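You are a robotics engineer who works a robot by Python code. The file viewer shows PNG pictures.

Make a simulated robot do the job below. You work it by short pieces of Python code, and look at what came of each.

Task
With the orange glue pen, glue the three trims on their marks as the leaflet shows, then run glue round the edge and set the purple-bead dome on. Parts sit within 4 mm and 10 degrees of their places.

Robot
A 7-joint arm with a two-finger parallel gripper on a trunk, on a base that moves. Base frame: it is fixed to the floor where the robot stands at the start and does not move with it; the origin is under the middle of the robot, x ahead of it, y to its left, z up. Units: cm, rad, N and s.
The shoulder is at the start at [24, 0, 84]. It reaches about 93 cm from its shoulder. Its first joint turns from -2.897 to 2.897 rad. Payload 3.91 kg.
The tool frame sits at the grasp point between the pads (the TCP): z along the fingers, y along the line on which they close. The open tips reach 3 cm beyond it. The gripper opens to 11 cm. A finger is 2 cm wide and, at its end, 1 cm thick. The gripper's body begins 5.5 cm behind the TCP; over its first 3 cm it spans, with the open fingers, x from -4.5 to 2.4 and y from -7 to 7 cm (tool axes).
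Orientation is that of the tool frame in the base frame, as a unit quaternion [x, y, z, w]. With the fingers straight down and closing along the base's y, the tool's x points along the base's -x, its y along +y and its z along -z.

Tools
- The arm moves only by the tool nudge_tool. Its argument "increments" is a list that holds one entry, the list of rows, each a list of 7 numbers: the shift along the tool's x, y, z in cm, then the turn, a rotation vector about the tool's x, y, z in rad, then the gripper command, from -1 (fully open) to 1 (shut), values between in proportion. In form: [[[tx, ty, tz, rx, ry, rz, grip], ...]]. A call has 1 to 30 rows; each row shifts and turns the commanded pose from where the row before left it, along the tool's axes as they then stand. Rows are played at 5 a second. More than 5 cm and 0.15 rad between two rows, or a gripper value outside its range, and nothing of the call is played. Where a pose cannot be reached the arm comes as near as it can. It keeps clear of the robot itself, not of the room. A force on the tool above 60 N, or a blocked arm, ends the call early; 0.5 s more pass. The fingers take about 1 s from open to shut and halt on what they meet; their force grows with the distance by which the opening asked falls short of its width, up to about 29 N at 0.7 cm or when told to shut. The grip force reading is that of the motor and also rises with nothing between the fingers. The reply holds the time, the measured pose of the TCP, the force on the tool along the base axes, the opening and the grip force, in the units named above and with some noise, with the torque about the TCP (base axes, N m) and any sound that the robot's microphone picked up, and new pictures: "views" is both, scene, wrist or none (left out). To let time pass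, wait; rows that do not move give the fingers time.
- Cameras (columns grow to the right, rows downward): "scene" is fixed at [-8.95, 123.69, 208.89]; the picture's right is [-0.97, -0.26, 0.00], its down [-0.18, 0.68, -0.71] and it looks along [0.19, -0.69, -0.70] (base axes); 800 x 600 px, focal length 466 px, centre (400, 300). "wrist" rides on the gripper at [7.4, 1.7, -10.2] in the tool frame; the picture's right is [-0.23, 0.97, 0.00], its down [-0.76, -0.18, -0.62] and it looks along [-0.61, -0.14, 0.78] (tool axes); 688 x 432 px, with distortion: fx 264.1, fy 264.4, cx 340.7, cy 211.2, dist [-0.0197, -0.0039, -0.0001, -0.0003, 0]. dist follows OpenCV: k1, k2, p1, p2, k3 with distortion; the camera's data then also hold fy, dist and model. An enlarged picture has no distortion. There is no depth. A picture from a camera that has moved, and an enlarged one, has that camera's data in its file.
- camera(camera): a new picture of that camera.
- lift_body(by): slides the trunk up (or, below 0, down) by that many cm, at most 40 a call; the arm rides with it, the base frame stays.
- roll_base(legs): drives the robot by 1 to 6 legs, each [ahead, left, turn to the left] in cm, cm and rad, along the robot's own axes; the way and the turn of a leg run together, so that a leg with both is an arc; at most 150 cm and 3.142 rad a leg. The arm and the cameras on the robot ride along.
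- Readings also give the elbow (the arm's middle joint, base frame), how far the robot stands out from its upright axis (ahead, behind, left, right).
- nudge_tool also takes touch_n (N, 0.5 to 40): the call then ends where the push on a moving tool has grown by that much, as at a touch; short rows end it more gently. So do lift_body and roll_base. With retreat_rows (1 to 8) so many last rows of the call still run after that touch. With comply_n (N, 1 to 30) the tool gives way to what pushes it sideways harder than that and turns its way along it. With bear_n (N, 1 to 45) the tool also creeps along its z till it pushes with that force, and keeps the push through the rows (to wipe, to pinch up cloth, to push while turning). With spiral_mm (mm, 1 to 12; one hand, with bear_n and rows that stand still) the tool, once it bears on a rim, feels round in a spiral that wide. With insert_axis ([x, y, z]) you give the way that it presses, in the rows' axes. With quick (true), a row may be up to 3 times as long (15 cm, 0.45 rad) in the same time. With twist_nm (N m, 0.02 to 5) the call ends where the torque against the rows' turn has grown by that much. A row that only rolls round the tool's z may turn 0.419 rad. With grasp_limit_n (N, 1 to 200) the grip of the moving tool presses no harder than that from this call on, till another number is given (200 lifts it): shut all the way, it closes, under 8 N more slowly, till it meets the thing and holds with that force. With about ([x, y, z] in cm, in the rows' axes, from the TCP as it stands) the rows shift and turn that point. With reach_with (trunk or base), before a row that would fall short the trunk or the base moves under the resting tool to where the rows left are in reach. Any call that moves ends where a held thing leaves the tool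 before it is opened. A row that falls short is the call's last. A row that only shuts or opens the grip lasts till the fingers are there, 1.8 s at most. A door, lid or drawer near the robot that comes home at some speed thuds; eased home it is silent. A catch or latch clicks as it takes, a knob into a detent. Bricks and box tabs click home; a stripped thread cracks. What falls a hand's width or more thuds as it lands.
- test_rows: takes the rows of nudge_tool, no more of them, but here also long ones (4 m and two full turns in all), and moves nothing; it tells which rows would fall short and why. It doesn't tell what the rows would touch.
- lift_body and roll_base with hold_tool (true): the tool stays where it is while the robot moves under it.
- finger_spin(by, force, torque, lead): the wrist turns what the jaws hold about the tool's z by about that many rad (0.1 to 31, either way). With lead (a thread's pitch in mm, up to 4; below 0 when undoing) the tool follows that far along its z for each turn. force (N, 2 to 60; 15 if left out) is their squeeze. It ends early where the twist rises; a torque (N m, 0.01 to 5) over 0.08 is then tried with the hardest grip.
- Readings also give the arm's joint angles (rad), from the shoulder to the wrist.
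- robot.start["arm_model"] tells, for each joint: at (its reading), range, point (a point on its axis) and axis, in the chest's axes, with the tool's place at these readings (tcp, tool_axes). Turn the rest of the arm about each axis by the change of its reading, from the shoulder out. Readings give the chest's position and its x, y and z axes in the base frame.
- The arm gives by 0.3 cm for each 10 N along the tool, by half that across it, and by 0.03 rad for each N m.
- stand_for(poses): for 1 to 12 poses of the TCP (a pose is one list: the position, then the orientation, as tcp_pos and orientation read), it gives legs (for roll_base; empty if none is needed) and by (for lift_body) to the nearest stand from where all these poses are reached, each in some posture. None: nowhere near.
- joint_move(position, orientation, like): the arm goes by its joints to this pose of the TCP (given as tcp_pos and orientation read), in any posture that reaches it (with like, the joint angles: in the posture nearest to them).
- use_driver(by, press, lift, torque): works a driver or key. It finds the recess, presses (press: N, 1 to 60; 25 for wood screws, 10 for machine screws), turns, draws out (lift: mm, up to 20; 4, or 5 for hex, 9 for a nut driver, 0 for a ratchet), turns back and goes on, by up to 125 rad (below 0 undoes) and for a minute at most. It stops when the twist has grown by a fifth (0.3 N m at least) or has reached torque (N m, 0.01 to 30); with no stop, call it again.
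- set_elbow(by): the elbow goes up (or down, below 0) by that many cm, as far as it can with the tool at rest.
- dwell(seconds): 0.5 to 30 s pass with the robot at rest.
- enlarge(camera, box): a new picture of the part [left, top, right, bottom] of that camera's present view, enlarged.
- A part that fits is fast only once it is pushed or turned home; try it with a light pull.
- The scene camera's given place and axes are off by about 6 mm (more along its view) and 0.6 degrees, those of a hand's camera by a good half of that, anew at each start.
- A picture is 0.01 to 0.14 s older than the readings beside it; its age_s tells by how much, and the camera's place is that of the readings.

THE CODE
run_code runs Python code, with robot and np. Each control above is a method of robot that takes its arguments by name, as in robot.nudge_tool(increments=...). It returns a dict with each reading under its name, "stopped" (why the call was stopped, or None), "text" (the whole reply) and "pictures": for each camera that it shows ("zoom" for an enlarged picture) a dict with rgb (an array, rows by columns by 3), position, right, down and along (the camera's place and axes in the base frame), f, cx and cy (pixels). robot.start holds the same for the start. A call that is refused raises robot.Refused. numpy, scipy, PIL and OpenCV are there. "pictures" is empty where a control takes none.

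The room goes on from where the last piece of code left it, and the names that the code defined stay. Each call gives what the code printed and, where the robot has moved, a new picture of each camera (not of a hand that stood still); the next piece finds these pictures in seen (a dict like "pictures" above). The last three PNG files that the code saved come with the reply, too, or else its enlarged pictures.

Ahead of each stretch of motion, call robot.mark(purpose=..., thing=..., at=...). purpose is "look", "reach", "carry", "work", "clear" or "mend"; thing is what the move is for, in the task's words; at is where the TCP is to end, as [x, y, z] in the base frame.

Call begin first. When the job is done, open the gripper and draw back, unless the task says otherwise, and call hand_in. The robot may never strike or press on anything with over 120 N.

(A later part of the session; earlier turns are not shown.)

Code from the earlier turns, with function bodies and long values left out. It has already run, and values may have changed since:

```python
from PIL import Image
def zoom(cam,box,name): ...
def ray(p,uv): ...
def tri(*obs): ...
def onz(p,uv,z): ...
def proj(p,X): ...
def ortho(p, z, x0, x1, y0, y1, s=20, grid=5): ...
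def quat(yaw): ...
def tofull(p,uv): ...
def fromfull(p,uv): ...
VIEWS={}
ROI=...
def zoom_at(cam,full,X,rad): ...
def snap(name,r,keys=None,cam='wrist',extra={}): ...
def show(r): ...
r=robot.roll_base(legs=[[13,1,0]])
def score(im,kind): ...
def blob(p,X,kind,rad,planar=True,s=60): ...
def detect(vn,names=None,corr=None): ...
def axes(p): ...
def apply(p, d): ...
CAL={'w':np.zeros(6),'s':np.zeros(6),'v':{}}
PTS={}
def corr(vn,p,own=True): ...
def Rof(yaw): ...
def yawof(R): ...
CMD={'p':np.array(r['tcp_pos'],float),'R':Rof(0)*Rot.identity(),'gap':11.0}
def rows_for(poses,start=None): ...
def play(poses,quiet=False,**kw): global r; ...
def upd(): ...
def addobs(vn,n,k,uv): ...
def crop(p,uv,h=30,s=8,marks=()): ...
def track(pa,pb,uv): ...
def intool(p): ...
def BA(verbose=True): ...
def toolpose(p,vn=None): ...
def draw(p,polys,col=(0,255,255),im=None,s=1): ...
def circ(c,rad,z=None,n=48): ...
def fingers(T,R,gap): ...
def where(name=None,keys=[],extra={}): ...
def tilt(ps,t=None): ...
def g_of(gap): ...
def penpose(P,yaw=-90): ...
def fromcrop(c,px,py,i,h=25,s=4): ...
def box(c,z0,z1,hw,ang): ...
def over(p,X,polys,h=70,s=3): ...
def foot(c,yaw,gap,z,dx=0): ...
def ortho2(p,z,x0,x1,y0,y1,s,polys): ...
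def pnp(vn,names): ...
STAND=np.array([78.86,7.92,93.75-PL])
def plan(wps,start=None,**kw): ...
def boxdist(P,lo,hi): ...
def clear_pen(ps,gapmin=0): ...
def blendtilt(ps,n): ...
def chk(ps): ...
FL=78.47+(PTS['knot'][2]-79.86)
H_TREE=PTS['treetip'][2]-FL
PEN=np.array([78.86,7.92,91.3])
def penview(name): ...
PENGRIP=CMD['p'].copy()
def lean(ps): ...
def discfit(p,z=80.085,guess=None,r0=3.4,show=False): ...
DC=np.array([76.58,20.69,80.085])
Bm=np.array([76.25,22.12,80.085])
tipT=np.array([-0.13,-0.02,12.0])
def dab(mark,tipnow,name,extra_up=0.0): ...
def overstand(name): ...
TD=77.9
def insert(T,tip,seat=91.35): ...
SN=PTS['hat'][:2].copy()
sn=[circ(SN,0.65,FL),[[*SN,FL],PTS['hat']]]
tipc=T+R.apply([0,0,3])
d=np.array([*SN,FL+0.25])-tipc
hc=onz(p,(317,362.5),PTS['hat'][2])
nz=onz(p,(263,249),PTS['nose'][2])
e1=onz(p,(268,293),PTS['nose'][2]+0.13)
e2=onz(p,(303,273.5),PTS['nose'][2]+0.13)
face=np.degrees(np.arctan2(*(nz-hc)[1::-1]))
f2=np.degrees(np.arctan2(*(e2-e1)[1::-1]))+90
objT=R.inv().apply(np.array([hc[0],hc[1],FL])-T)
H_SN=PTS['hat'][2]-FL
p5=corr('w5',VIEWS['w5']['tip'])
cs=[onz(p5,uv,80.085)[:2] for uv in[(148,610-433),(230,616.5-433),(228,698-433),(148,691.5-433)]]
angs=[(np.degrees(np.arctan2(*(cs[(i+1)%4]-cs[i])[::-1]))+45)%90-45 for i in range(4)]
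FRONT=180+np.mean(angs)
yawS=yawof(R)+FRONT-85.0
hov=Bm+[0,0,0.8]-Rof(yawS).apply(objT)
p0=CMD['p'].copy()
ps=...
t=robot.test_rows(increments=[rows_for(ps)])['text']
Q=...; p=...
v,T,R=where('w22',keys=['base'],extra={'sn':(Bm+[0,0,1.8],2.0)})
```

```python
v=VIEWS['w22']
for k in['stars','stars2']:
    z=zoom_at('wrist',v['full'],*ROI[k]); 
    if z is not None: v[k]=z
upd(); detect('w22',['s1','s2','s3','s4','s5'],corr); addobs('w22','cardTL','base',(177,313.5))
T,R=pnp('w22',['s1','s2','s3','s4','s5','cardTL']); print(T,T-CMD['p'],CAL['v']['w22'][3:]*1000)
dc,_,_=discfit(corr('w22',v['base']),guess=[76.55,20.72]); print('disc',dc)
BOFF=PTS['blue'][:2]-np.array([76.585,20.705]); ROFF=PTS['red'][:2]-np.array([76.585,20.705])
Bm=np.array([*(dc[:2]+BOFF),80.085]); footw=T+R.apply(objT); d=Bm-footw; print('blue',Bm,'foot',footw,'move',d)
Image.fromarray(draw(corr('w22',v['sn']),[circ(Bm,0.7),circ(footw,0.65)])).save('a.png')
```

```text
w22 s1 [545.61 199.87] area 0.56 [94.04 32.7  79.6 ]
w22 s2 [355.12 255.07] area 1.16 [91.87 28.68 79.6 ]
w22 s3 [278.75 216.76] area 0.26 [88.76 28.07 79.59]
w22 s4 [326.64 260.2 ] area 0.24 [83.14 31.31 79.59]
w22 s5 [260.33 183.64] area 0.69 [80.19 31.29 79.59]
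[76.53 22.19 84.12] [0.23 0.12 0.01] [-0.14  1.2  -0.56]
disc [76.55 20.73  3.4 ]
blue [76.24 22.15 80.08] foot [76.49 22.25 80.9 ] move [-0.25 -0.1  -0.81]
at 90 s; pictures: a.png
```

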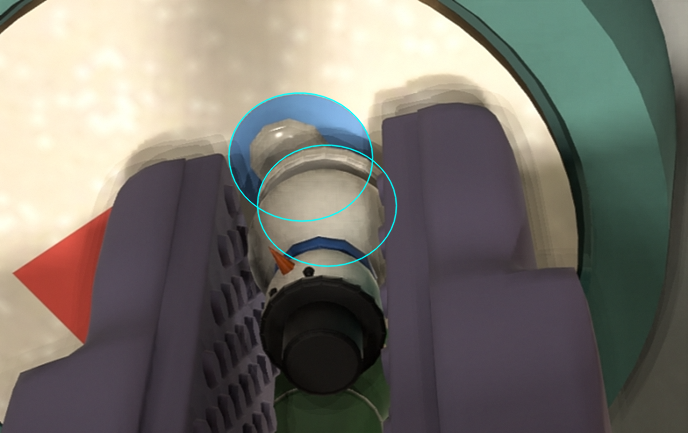

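```python
p0=CMD['p'].copy();Q=CMD['R']
ps=[(p0+[d[0]*a,d[1]*a,b],Q,1.0) for a,b in[(0.6,-0.25),(0.8,-0.5),(0.8,d[2]+0.2)]]
play(ps); print('glue age',r['time_s']-TD)
def basecheck(name,off,objT,feat=('s2','s3','s4','s5')):
    v,T,R=where(name,keys=['base','stars','stars2'],extra={'obj':([*(DC[:2]+off),81.3],2.0)})
    import io,contextlib
    with contextlib.redirect_stdout(io.StringIO()): detect(name,[f for f in feat],corr)
    T,R=pnp(name,feat); dc,n,e=discfit(corr(name,v['base']),guess=[76.55,20.72]); M=np.array([*(dc[:2]+off),80.085]); footw=T+R.apply(objT)
    print('T',T,'disc',dc,n,'mark',M,'foot',footw,'move',M-footw); return M,footw,T,R
M,footw,T,R=basecheck('w23',BOFF,objT); d=M-footw
assert np.abs(d[:2]).max()<0.25 and -0.45<d[2]<0.05
p0=CMD['p'].copy(); k=0.5
robot.mark(purpose='work',thing='press the snowman into the glue',at=[float(x) for x in T+d])
ps=[(p0+[d[0]*k,d[1]*k,d[2]*0.6],Q,1.0),(p0+[d[0]*k,d[1]*k,d[2]-0.08],Q,1.0),(p0+[d[0]*k,d[1]*k,d[2]-0.17],Q,1.0)]; ps+=[ps[-1]]*2
play(ps); print('glue age',r['time_s']-TD,r.get('mean force'))
M,footw,T,R=basecheck('w24',BOFF,objT)
Image.fromarray(np.vstack([draw(corr('w24',VIEWS['w24']['obj']),[circ(M,0.7)]),VIEWS['w24']['obj']['rgb']])).save('a.png'); zoom('scene',[234,302,274,332],'b.png');
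```

```text
t 91.4 rows 3 tcp [76.2, 22.29, 83.5] err [0.1 0.3 0. ] mrad [-0.  2. -7.] F [-0.2, -0.4, 0.0] gap 1.27 10.9 elbow [70.28, -12.99, 108.61] stopped None
glue age 13.5
   cam-tcp [76.28 22.21 83.52] err [0.18 0.22 0.02] mrad [-1.2  4.4 -8.5] age 0.022
T [76.27 22.13 83.45] disc [76.56 20.68  3.43] 52 mark [76.25 22.09 80.08] foot [76.22 22.17 80.22] move [ 0.03 -0.08 -0.14]
t 92.5 rows 5 tcp [75.97, 22.2, 83.42] err [-0.14  0.25  0.23] mrad [-1.  0. -7.] F [1.1, 0.2, 3.1] gap 1.27 11.4 elbow [70.31, -13.45, 109.13] stopped None
glue age 14.599999999999994 [1.31, -0.02, 3.31]
   cam-tcp [76.16 22.06 83.4 ] err [0.04 0.11 0.21] mrad [-0.9  1.1 -7.6] age 0.022
T [76.19 22.09 83.31] disc [76.55 20.67  3.43] 54 mark [76.23 22.08 80.08] foot [76.15 22.14 80.08] move [ 0.09 -0.06  0.  ]
at 93 s; pictures: scene, wrist, a.png, b.png
```

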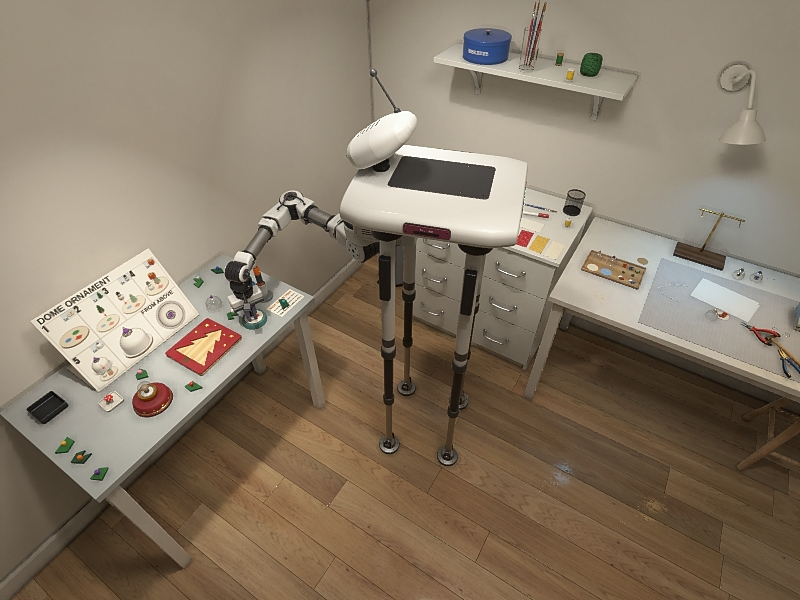

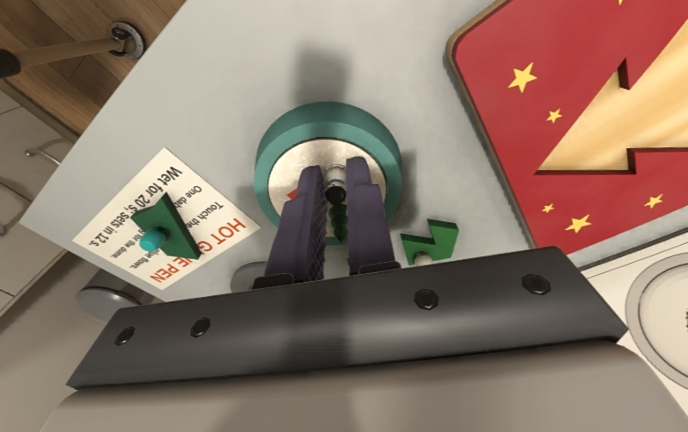

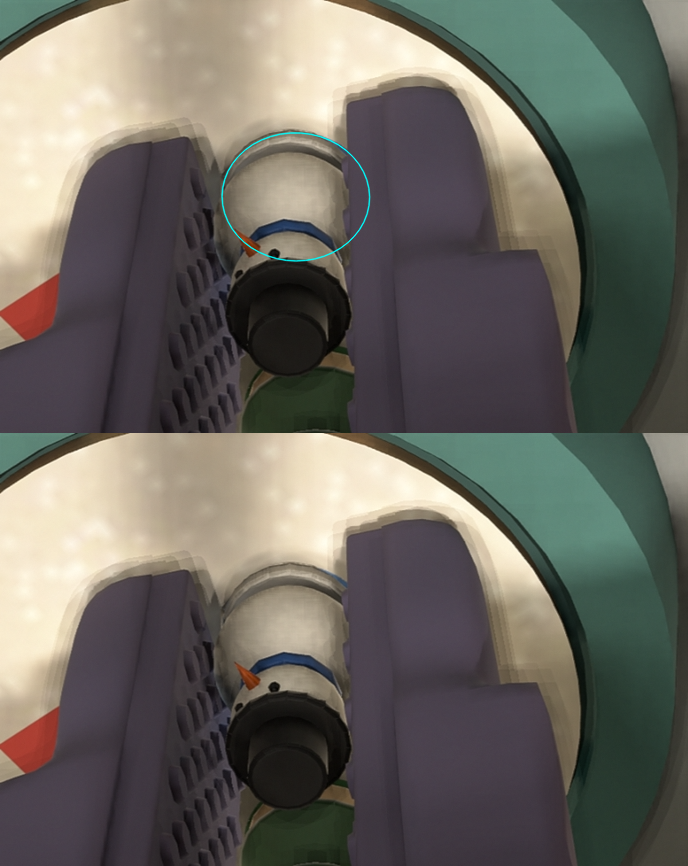

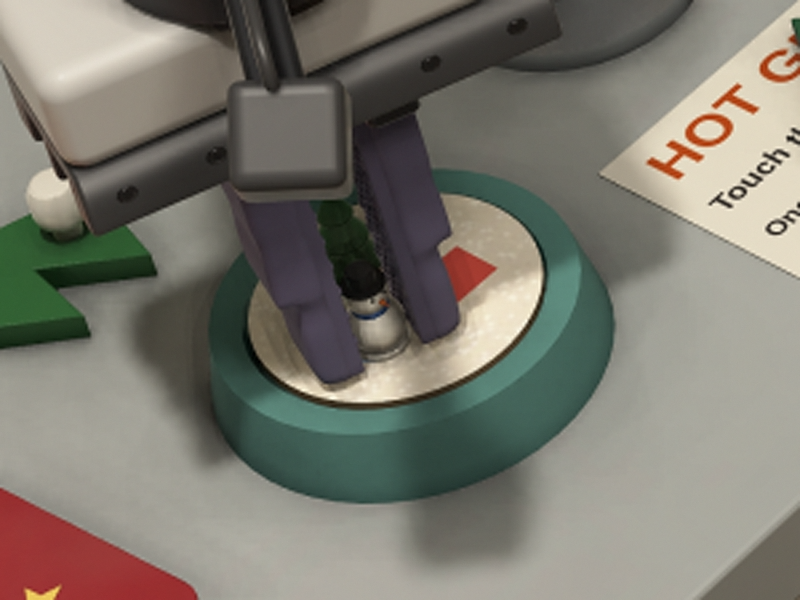

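```python
def setcheck(what,gap,lift=0.42):
    q=robot.dwell(seconds=14); print(q['time_s'],q.get('mean force'))
    A=zoom('scene',[234,302,274,332],None); Aw=robot.enlarge(camera='wrist',box=[230,90,420,210])['pictures']['zoom']
    p0=CMD['p'].copy();Q=CMD['R']
    robot.mark(purpose='work',thing='light pull on the glued '+what,at=[float(x) for x in p0+[0,0,lift]])
    ps=[(p0+[0,0,lift*s],Q,gap) for s in(0.4,0.75,1,1,1)]
    play(ps); print(r.get('mean force'))
    B=zoom('scene',[234,302,274,332],None); Bw=robot.enlarge(camera='wrist',box=[230,90,420,210])['pictures']['zoom']
    Image.fromarray(np.hstack([A['rgb'][100:520,150:650],B['rgb'][100:520,150:650]])).save('a.png');Image.fromarray(np.vstack([Aw['rgb'],Bw['rgb']])).save('b.png')
    return A,B
A,B=setcheck('snowman',1.0)
for n,uv in [('red corner',(494,268)),('holder',(340,502))]: print(n,track(A,B,uv)-uv)
```

```text
106.5 [1.28, 0.19, 3.35]
t 107.6 rows 5 tcp [76.15, 22.09, 83.42] err [ 0.04  0.14 -0.19] mrad [-2.  3. -7.] F [0.6, 0.7, 0.4] gap 1.27 11.2 elbow [70.12, -13.2, 109.11] stopped None
[-0.22, 0.17, -0.04]
red corner [ -1.   -10.92]
holder [0.04 0.01]
at 108 s; pictures: scene, wrist, a.png, b.png
```

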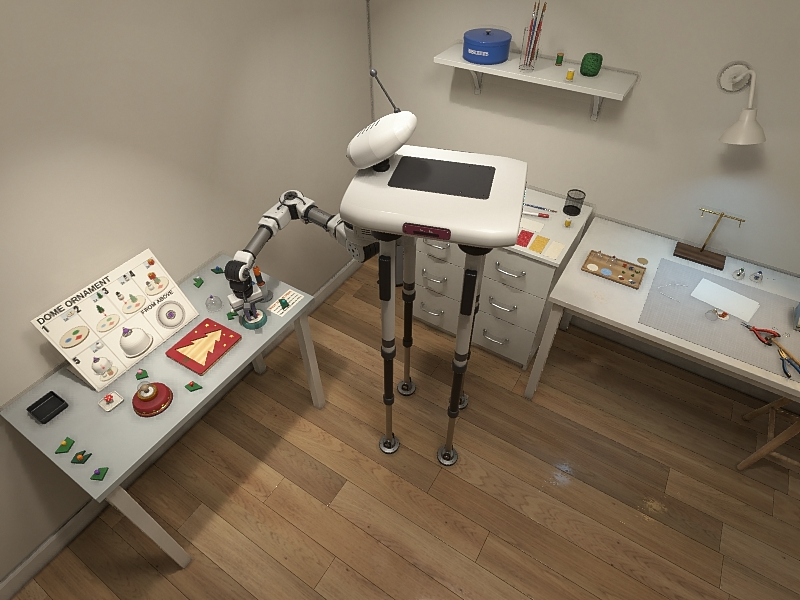

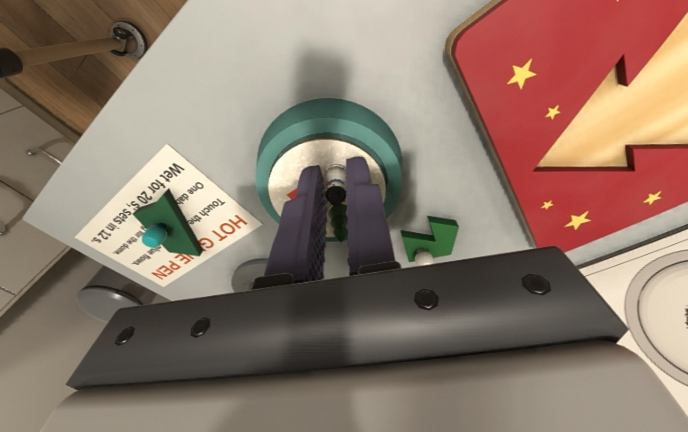

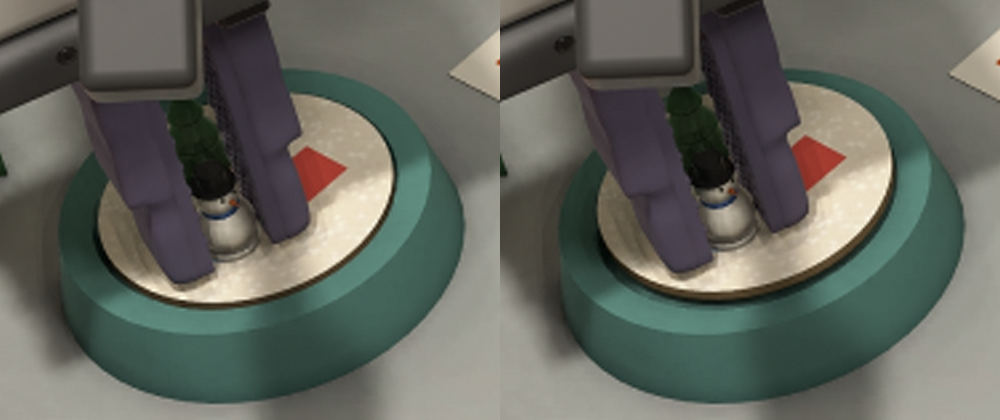

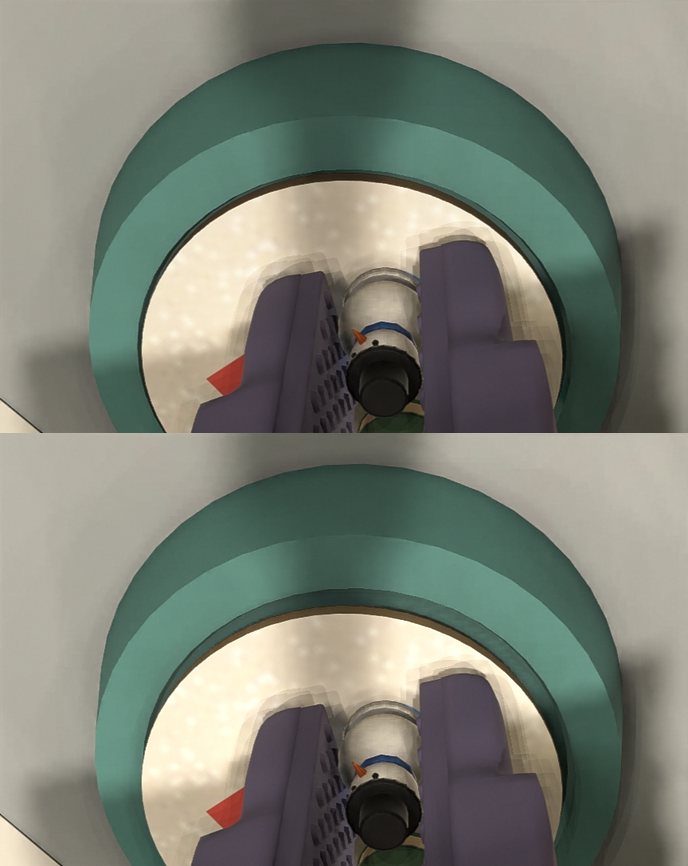

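```python
p0=CMD['p'].copy();Q=CMD['R']
robot.mark(purpose='clear',thing='snowman trim',at=[float(x) for x in p0+[0,0,4]])
ps=[(p0+[0.04,0.07,-0.15],Q,1.0),(p0+[0.05,0.08,-0.33],Q,1.0)]; ps+=[ps[-1]]*2
play(ps); print(r.get('mean force'))
C=zoom('scene',[234,302,274,332],None); sh=track(A,C,(494,268))-(494,268); print('disc shift',sh)
Image.fromarray(np.hstack([A['rgb'][100:520,150:650],C['rgb'][100:520,150:650]])).save('a.png')
assert abs(sh[1])<4.5 and np.abs(r['force']).max()<4.5
def topen(yaw0,gap0):
    p0=CMD['p'].copy()
    ps=[(p0,CMD['R'],gap0)]+lean(plan([(p0+[0,0,4.6],yaw0,gap0,0.8,13),([78.6,17.5,92.7],(yaw0-90*3)/4,5.0,3,20),([78.86,11.5,92.4],-90,5.0,2,14),(PEN+[0,0,0.5],-90,5.0,0,8)]))
    chk(ps); print(clear_pen(ps),[g for _,_,g in ps],[round(p[2],1) for p,_,_ in ps]); assert clear_pen(ps).min()>0.8
    robot.mark(purpose='reach',thing='orange glue pen',at=[float(x) for x in PEN])
    play(ps)
CMD['p']=CMD['p']+np.array([0.08,0.1,0.0])
topen(yawS,2.3)
v,T,R=where('w25',keys=[],extra={'gift':([89.3,4.5,80],1),'penz':([78.9,7.9,94],2.2),'cardz':(PTS['cardTL'],1)})
VIEWS['s25']={'base':zoom('scene',[234,302,274,332],None),'pen':zoom('scene',[234,256,302,307],None)}
Image.fromarray(np.vstack([draw(corr('w25',v['penz']),[circ(STAND,0.35,93.75)]),v['gift']['rgb'],v['cardz']['rgb']])).save('a.png')
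Image.fromarray(VIEWS['s25']['base']['rgb']).save('b.png');Image.fromarray(VIEWS['s25']['pen']['rgb']).save('c.png')
for n,k in[('stickbase','penz'),('knot','gift'),('cardTL','cardz')]: print(n,proj(corr('w25',v[k]),PTS[n]))
```

```text
t 108.5 rows 4 tcp [76.11, 22.18, 83.33] err [-0.05  0.15  0.05] mrad [-0.  2. -4.] F [0.6, 0.1, 1.4] gap 1.27 10.8 elbow [70.27, -13.41, 108.89] stopped None
[0.86, 0.32, 1.91]
disc shift [-2.93  0.42]
13 rows; max step 2.57 0.139
[5.25 5.25 5.25 5.6  5.6  5.63 5.46 4.51 2.77 1.56 1.33 1.08 0.95] [2.3, 2.3, 2.3, 5.0, 5.0, 5.0, 5.0, 5.0, 5.0, 5.0, 5.0, 5.0, 5.0] [np.float64(83.3), np.float64(84.1), np.float64(86.3), np.float64(88.3), np.float64(89.4), np.float64(90.4), np.float64(91.4), np.float64(92.2), np.float64(92.6), np.float64(92.4), np.float64(92.2), np.float64(91.9), np.float64(91.8)]
t 112.0 rows 13 tcp [78.75, 8.07, 91.69] err [-0.11  0.15 -0.11] mrad [-1.  2.  8.] F [0.8, 0.0, -0.9] gap 4.98 0.0 elbow [62.42, -24.12, 113.65] stopped None
   cam-tcp [78.73  7.76 91.7 ] err [-0.13 -0.16 -0.1 ] mrad [1.1 0.2 3.8] age 0.022
stickbase [302.04 253.31]
knot [320.82 135.02]
cardTL [307.66 231.17]
at 112 s; pictures: scene, wrist, a.png, b.png, c.png
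```

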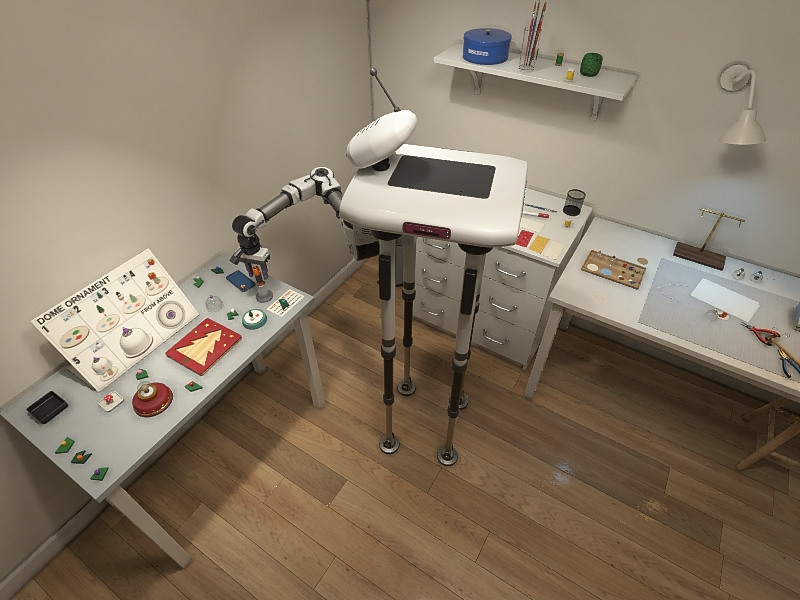

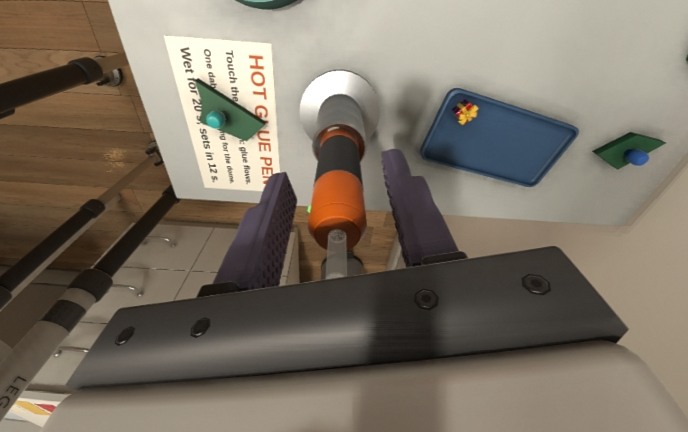

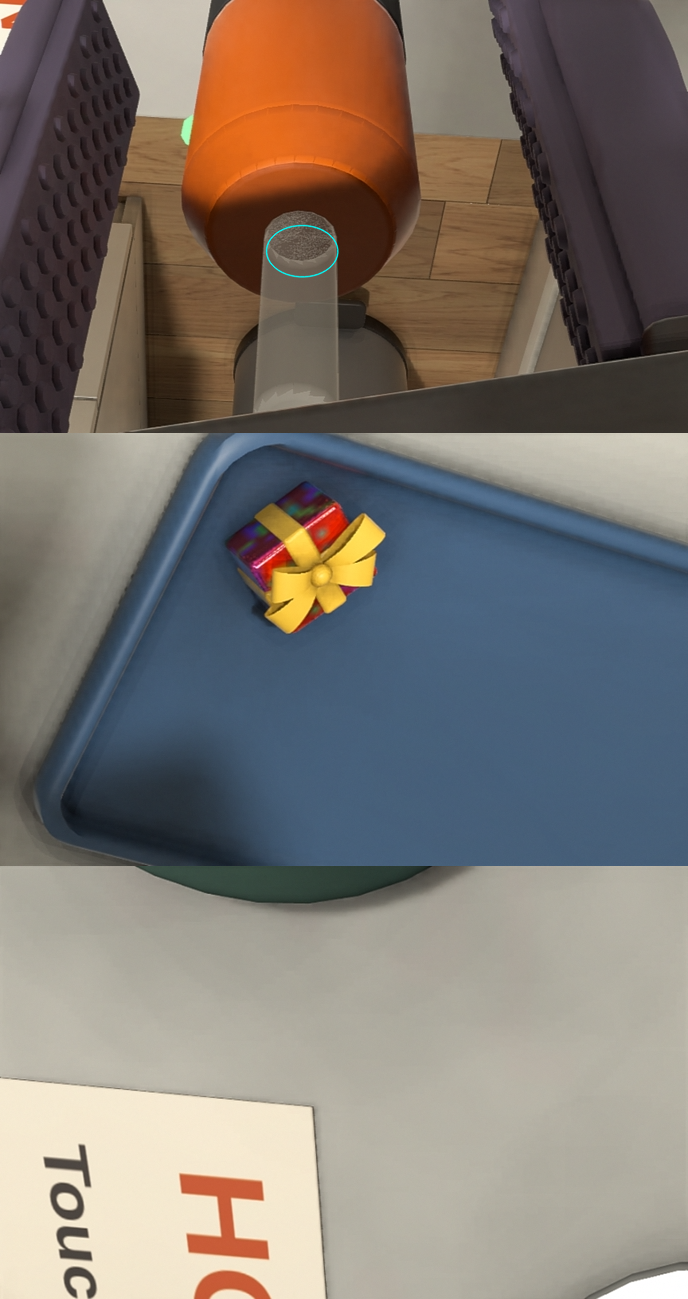

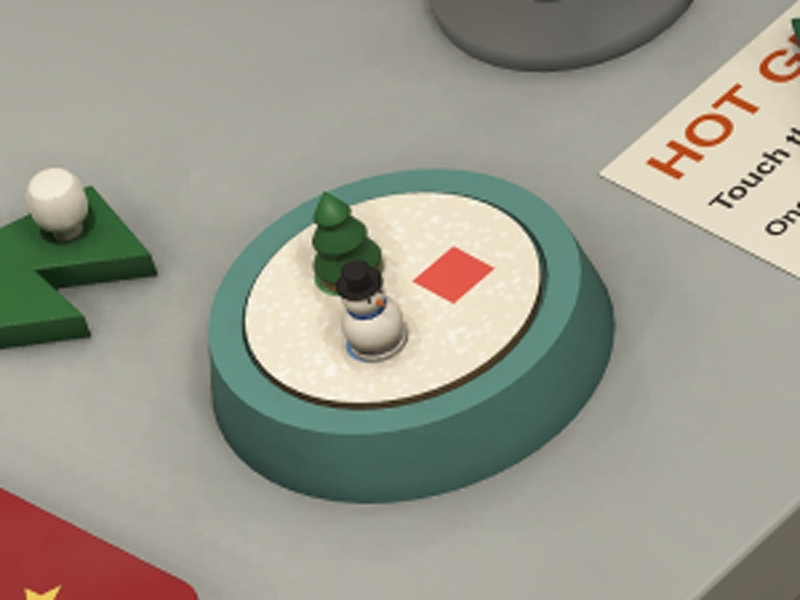

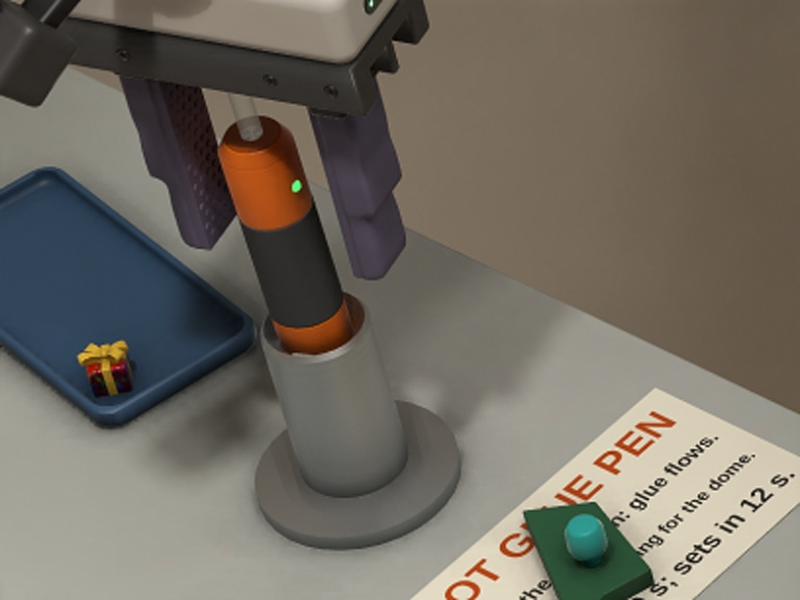

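```python
addobs('w25','knot','gift',(321.5,575-433));addobs('w25','cardTL','cardz',(313.5,1106.5-866))
T,R=pnp('w25',['knot','cardTL']); print(T,T-CMD['p'],(R*Rof(-90).inv()).as_rotvec()*1000)
top,e=tri((corr('w25',VIEWS['w25']['penz']),(300.5,237)),(corr('s',VIEWS['s25']['pen']),(251,133))); print('pen top',top,e)
def takepen(T,top):
    global PENGRIP
    tgt=np.array([STAND[0]+0.5*(top[0]-STAND[0]),STAND[1]+0.6*(top[1]-STAND[1]),91.3]); d=tgt-T; d[:2]*=0.7; print('move',d)
    p0=CMD['p'].copy(); Q=CMD['R']
    play([(p0+d*0.6,Q,3.4),(p0+d,Q,3.4),(p0+d,Q,0.0)]); print(r['moment'])
    va=robot.enlarge(camera='wrist',box=[250,140,430,270])['pictures']['zoom']
    PENGRIP=CMD['p'].copy(); p0=CMD['p'].copy()
    robot.mark(purpose='carry',thing='orange glue pen out of its stand',at=[float(x) for x in p0+[0,0,8]])
    play([(p0+[0,0,z],Q,0.0) for z in[0.2,0.6,1.1,1.7,2.4,3.2,4.2]])
    vb=robot.enlarge(camera='wrist',box=[250,140,430,270])['pictures']['zoom']
    slip=track(va,vb,(327,350))-(327,350); print('slip px',slip); Image.fromarray(np.vstack([va['rgb'],vb['rgb']])).save('c.png'); return slip
slip=takepen(T,top); assert np.abs(slip).max()<5
s25=corr('s',VIEWS['s25']['base']); b=blob(s25,PTS['red'],'r',1.6); Rm=onz(s25,b[0],80.085); dcs=discfit(s25,guess=[76.55,20.72])[0]; print('red',Rm,b[1],'disc',dcs)
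hov=Rm+[0,0,0.6]-Rof(-90).apply(tipT); p0=CMD['p'].copy()
ps=lean(plan([([p0[0],p0[1],99.5],-90,0,1.3,14),([hov[0]+0.2,hov[1]-1.0,99.0],-90,0,2.5,18),(hov+[0,0,3.3],-90,0,1.0,12),(hov,-90,0,0,7)],amax=35))
chk(ps)
robot.mark(purpose='carry',thing='orange glue pen to the red mark',at=[float(x) for x in hov])
play(ps)
v,T,R=where('w26',keys=['base','dome'],extra={'tip':(Rm,2.5)})
VIEWS['s26']={'tip':zoom('scene',[234,297,274,327],None)}
upd(); detect('w26',['bead'],corr)
ax=[CMD['p']+CMD['R'].apply(tipT),CMD['p']+CMD['R'].apply(tipT-[0,0,6])]
Image.fromarray(draw(corr('s',VIEWS['s26']['tip']),[ax])).save('a.png');Image.fromarray(np.vstack([draw(corr('w26',v['tip']),[ax]),v['base']['rgb']])).save('b.png')
```

```text
[78.71  7.86 91.73] [-0.15 -0.06 -0.07] [ 3.86 -2.65  3.7 ]
pen top [78.88  8.25 93.83] [0.0010751198550452744, 0.0010751198550222074]
move [ 0.12  0.18 -0.43]
t 113.1 rows 3 tcp [78.81, 8.11, 91.52] err [-0.17  0.01  0.15] mrad [-1.  4. -6.] F [0.2, 0.3, -0.6] gap 2.31 29.3 elbow [62.38, -24.04, 114.0] stopped None
[0.0, 0.01, 0.02]
t 114.9 rows 7 tcp [79.01, 8.35, 95.45] err [ 0.03  0.25 -0.12] mrad [-1.  2. -6.] F [-0.2, 0.0, -0.1] gap 2.29 28.3 elbow [62.21, -24.03, 115.63] stopped None
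slip px [ 0.41 -0.2 ]
red [75.51 19.76 80.09] 1.838611111111111 disc [76.59 20.74  3.42]
11 rows; max step 3.31 0.0
t 117.5 rows 11 tcp [75.47, 20.19, 92.58] err [-0.06  0.3  -0.11] mrad [-1.  2. -6.] F [0.4, -0.2, -1.5] gap 2.29 29.0 elbow [68.75, -15.03, 115.98] stopped None
   cam-tcp [75.55 19.85 92.57] err [ 0.01 -0.04 -0.12] mrad [ 1.3  3.5 -5.5] age 0.039
w26 bead [453.63 260.19] area 0.96 [95.42 17.44 83.04]
at 117 s; pictures: scene, wrist, c.png, a.png, b.png
```

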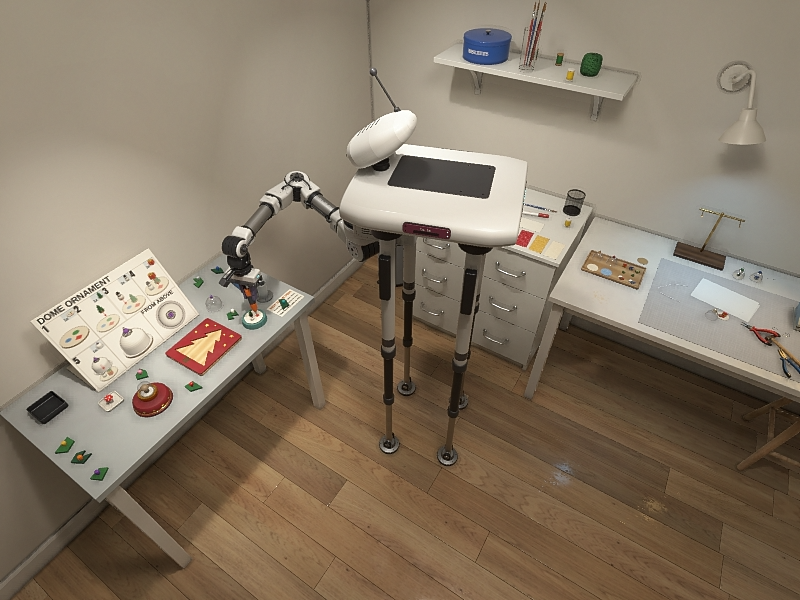

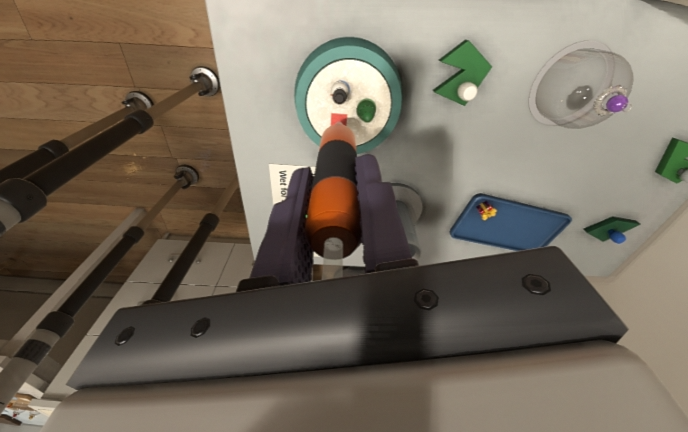

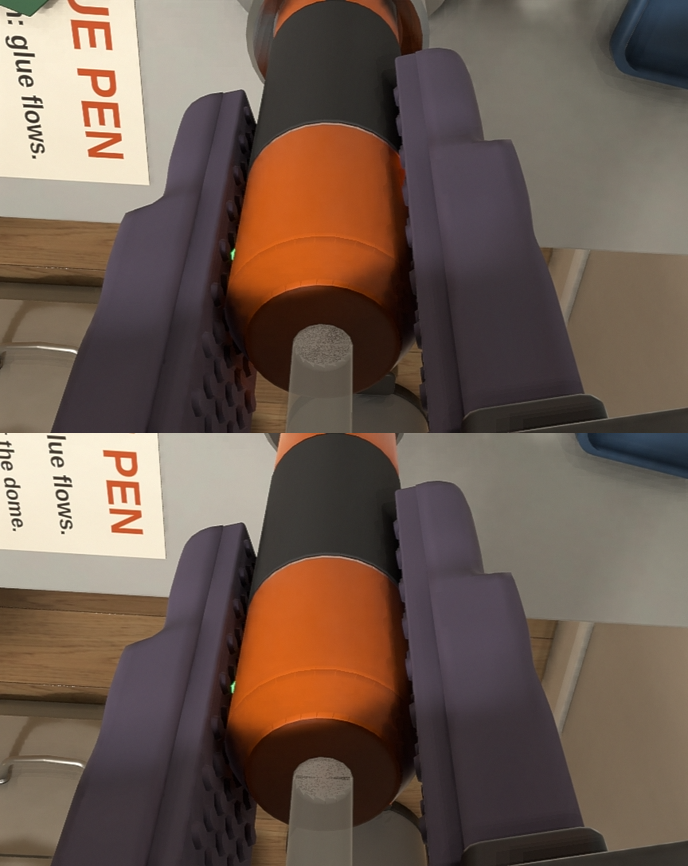

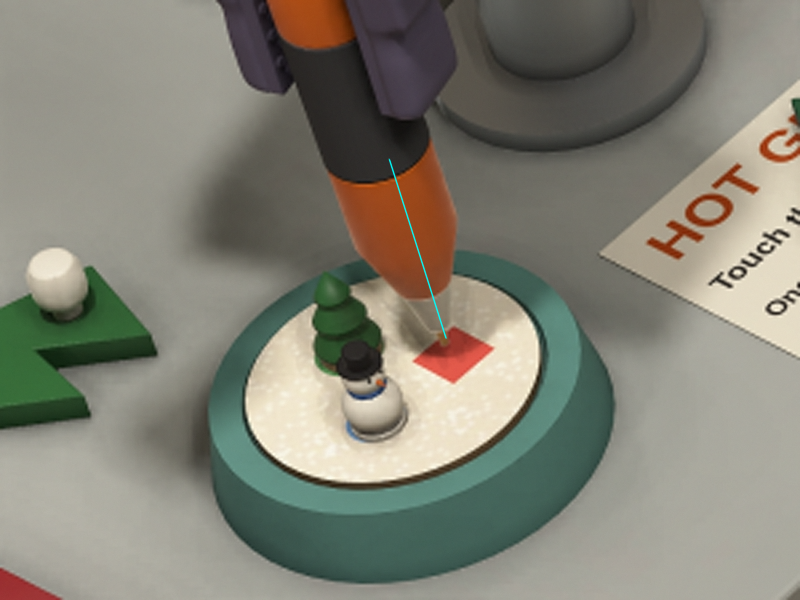

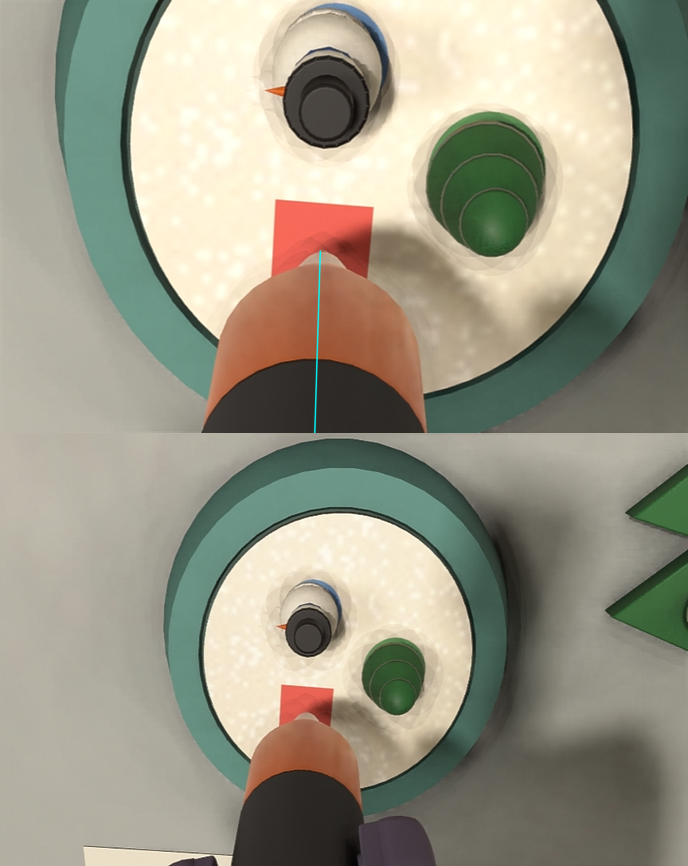

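```python
v=VIEWS['w26']; p=corr('w26',v['base']); dcw=discfit(p,guess=[76.55,20.72])[0]; print(dcw)
PTS['dc']=np.array([*dcs[:2],80.085]); addobs('w26','dc','base',proj(p,[*dcw[:2],80.085]))
T,R=pnp('w26',['dc','bead']); print(T,T-CMD['p'])
wp=corr('w26',v['tip']); sp=corr('s',VIEWS['s26']['tip'])
tip,e=tri((sp,(445,347)),(wp,(321,250))); print('tip',tip,e,'tool',R.inv().apply(tip-T))
hat2,e=tri((sp,(357,350)),(wp,(327,111))); print('hat',hat2,e); hat2=onz(wp,(327,111),80.085+H_SN); nz=onz(wp,(263,91),80.085+PTS['nose'][2]-FL); print(hat2,'faces',np.degrees(np.arctan2(*(nz-hat2)[1::-1])),'mark',dcs[:2]+BOFF)
c1,c2=onz(wp,(275.5,199.5),80.085),onz(wp,(373,207),80.085); print('square',np.degrees(np.arctan2(*(c2-c1)[1::-1])))
tree2=onz(sp,(328,271),80.085+H_TREE); print('tree',tree2,'mark',dcs[:2]+PTS['green'][:2]-np.array([76.585,20.705]))
# gift box from the close view
p=corr('w21',VIEWS['w21']['gift']); gc=[onz(p,uv,FL+1.1) for uv in[(256,596-433),(400,636-433),(367,760-433),(232,719-433)]]; gc=np.array(gc); print(gc,gc.mean(0),[(round(np.degrees(np.arctan2(*(gc[(i+1)%4]-gc[i])[1::-1]))%90,1),np.linalg.norm(gc[(i+1)%4]-gc[i]).round(2)) for i in range(4)])
Image.fromarray(np.vstack([draw(corr(vn,VIEWS[vn]['gift']),box(PTS['knot'],FL,FL+1.1,0.65,34.5)) for vn in['w21','w10']])).save('a.png')
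```

```text
[76.57 20.54  3.41]
[75.56 20.04 92.63] [ 0.03  0.15 -0.05]
tip [75.56 19.9  80.46] [0.00018166287155066705, 0.00018166287152473286] tool [-0.2  -0.   12.16]
hat [76.19 22.16 82.48] [0.030273057113470916, 0.030273057113466995]
[76.22 22.2  82.55] faces 164.65189061977622 mark [76.27 22.15]
square -17.792188399441702
tree [77.82 20.25 82.83] mark [77.98 20.29]
[[89.27  6.85 79.56]
 [89.97  5.78 79.56]
 [88.82  5.13 79.56]
 [88.18  6.24 79.56]] [89.06  6.   79.56] [(np.float64(32.8), np.float64(1.28)), (np.float64(29.5), np.float64(1.32)), (np.float64(30.1), np.float64(1.28)), (np.float64(29.4), np.float64(1.26))]
at 117 s; pictures: a.png
```

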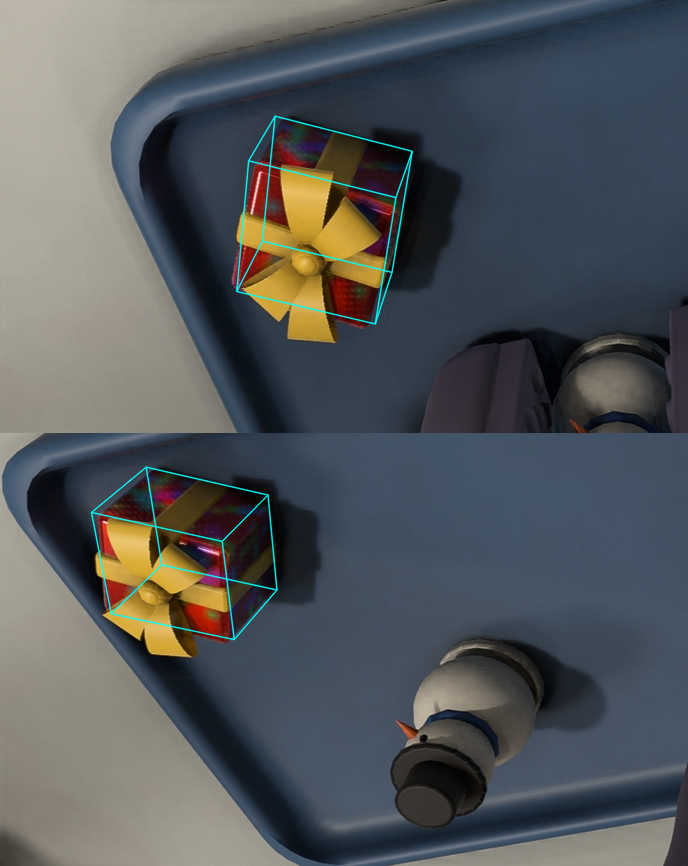

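```python
tipT=np.array([-0.2,0.0,12.18]); CMD['p']=CMD['p']+np.array([0.02,0.08,-0.04])
def dab(mark,tipnow,name):
    p0=CMD['p'].copy(); Q=CMD['R']; d=mark-tipnow; h=-d[2]; d[:2]*=0.6
    dz=list(max(h-0.3,0.08)+0.08*np.arange(0,9))
    ps=[(p0+[d[0]*min(1,0.6*(i+1)),d[1]*min(1,0.6*(i+1)),-z],Q,0.0) for i,z in enumerate(dz)]
    pe=ps[-1][0]; D=STAND-mark
    rel=[(0,0),(0,1.0),(0.04,3.6),(0.24,5.9),(0.54,6.7),(0.8,6.7),(0.95,6.5),(1,6.3)]
    ps+=[(pe+[D[0]*s,D[1]*s,z],Q,0.0) for s,z in rel]; chk(ps)
    robot.mark(purpose='work',thing=name,at=[float(x) for x in p0+d])
    t0=r['time_s']; play(ps,touch_n=1.5,retreat_rows=8); print([l for l in r['text'].split('\n') if 'touch' in l]); return t0+0.3+0.27+0.2*3
TD=dab(Rm,tip,'dab of glue on the red mark'); print('dab at',TD)
overstand('w27')
```

```text
17 rows; max step 3.78 0.0
t 121.9 rows 17 tcp [78.69, 8.08, 98.52] err [-0.18  0.03  0.3 ] mrad [-1.  2. -6.] F [-0.1, 0.8, -0.5] gap 2.29 28.9 elbow [61.4, -23.95, 117.6] stopped None
['a touch in row 9; it went on from row 10']
dab at 118.66999999999999
   cam-tcp [79.    7.88 98.7 ] err [ 0.13 -0.17  0.48] mrad [ 0.5  2.3 -4. ] age 0.039
tip cam [79.01  7.71 86.52]
hat [377.22 349.32]
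knot [316.34 147.97]
cardTL [318.71 221.26]
at 122 s; pictures: scene, wrist, a.png, b.png, c.png
```

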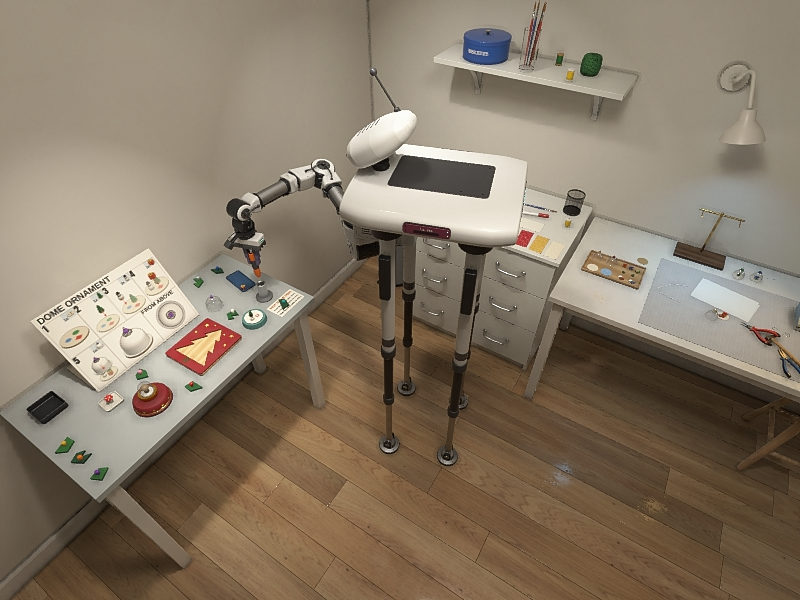

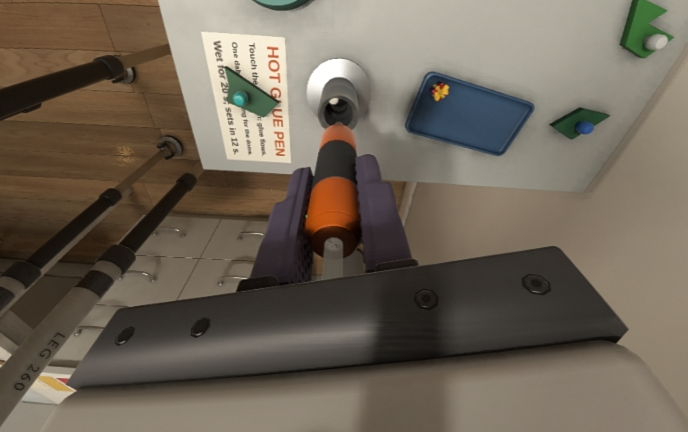

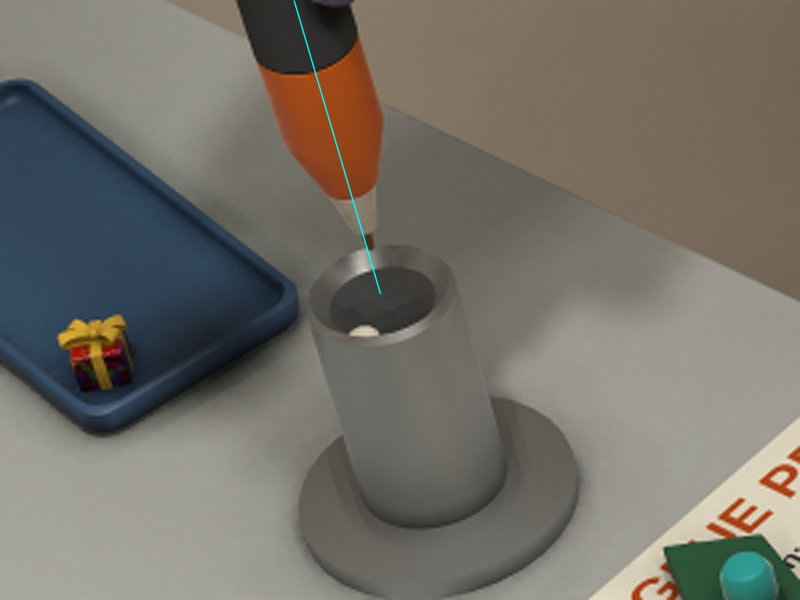

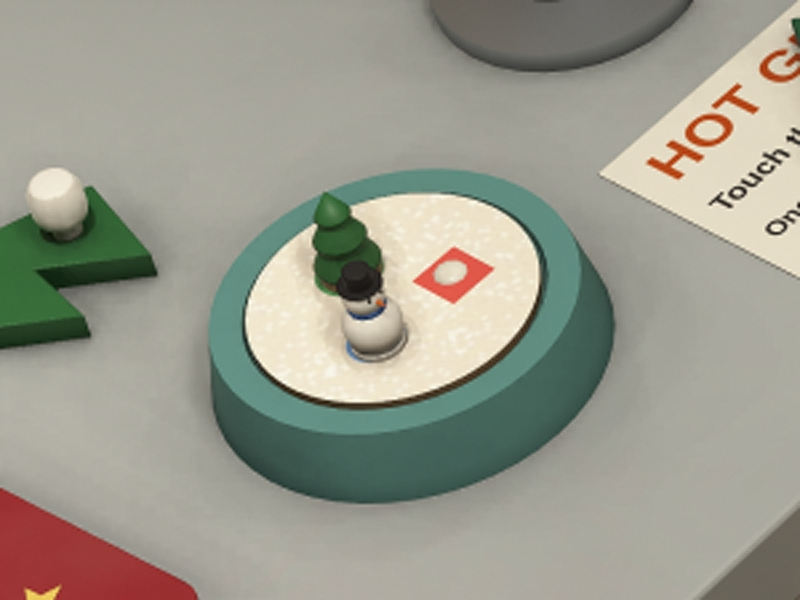

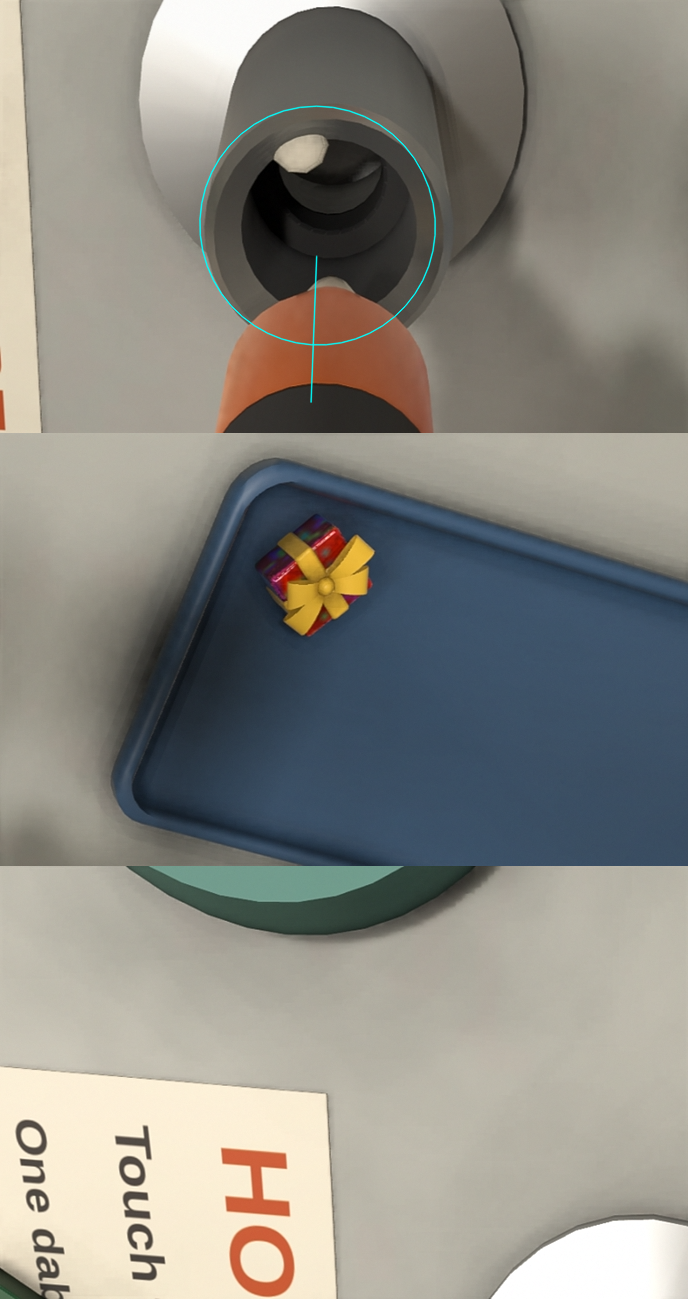

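```python
addobs('w27','knot','gift',(326,586-433));addobs('w27','cardTL','cardz',(327,1093.5-866))
T,R=pnp('w27',['knot','cardTL']); tip=T+R.apply(tipT); t2=onz(corr('s',VIEWS['sw27']['pen']),(371,249),tip[2]); print(T,tip,t2)
tipm=(tip+t2)/2; tipm[:2]=STAND[:2]+(tipm[:2]-STAND[:2])*0.4
T2=T.copy(); T2[:2]+=(STAND[:2]-(tip+t2)[:2]/2)*0.6
insert(T2,tipm,seat=91.55); assert r['stopped'] is None and np.abs(r['force']).max()<8
GI=np.array([89.07,6.0]); yawG=-58.5; SH=0.8
gp=np.array([*GI,0])-Rof(yawG).apply([SH,0,0])
ps=lean(plan([([79.1,2.6,94.0],-88,4.8,2.0,20),([88.5,3.2,92.6],-68,4.8,3,22),([gp[0],gp[1],87.5],yawG,2.3,1.5,18),([gp[0],gp[1],83.4],yawG,2.3,0,9)],amax=50))
ps=[(CMD['p'],CMD['R'],4.8)]+ps
chk(ps); print(clear_pen(ps)); print([g for _,_,g in ps]); t=robot.test_rows(increments=[rows_for(ps)])['text']; print(t)
assert clear_pen(ps)[2:].min()>0.9 and 'every row' in t
robot.mark(purpose='reach',thing='gift trim',at=[float(gp[0]),float(gp[1]),82.05])
play(ps); print('glue age',r['time_s']-TD)
v,T,R=where('w28',keys=['dome'],extra={'gift':([*GI,79.5],2.0)})
upd(); detect('w28',['bead'],corr)
Image.fromarray(draw(corr('w28',v['gift']),box(GI,FL,FL+1.1,0.65,31.5))).save('a.png'); print(proj(corr('w28',v['gift']),PTS['knot']))
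Image.fromarray(draw(corr('s',zoom('scene',[222,262,270,298],None)),fingers(CMD['p'],CMD['R'],2.3))).save('b.png')
```

```text
[78.89  7.96 98.62] [78.89  7.8  86.44] [78.92  7.69 86.44]
corr [-0.02  0.07  0.  ] 7.066164964039189
t 123.6 rows 6 tcp [78.68, 7.95, 91.48] err [-0.17 -0.18 -0.07] mrad [ 4.  0. -3.] F [0.4, 1.5, 2.5] gap 2.29 29.4 elbow [62.49, -24.07, 114.23] stopped None
[0.11, -0.04, 0.01] glue age 4.930000000000007
11 rows; max step 3.74 0.137
[0.7  0.82 1.14 2.21 3.2  3.96 4.58 3.05 2.3  2.09 2.09]
[4.8, 4.8, 4.8, 4.8, 4.8, 4.8, 2.3, 2.3, 2.3, 2.3, 2.3]
every row is in reach
t 126.6 rows 11 tcp [89.44, 5.2, 83.21] err [-0.05 -0.12 -0.19] mrad [-3. 10. -1.] F [0.5, -0.1, 0.4] gap 2.29 0.2 elbow [65.66, -21.61, 108.28] stopped None
glue age 7.930000000000007
   cam-tcp [89.57  5.24 83.27] err [ 0.08 -0.08 -0.13] mrad [-2.6  9.1 -2.4] age 0.022
[304.27 270.22]
at 127 s; pictures: scene, wrist, a.png, b.png
```

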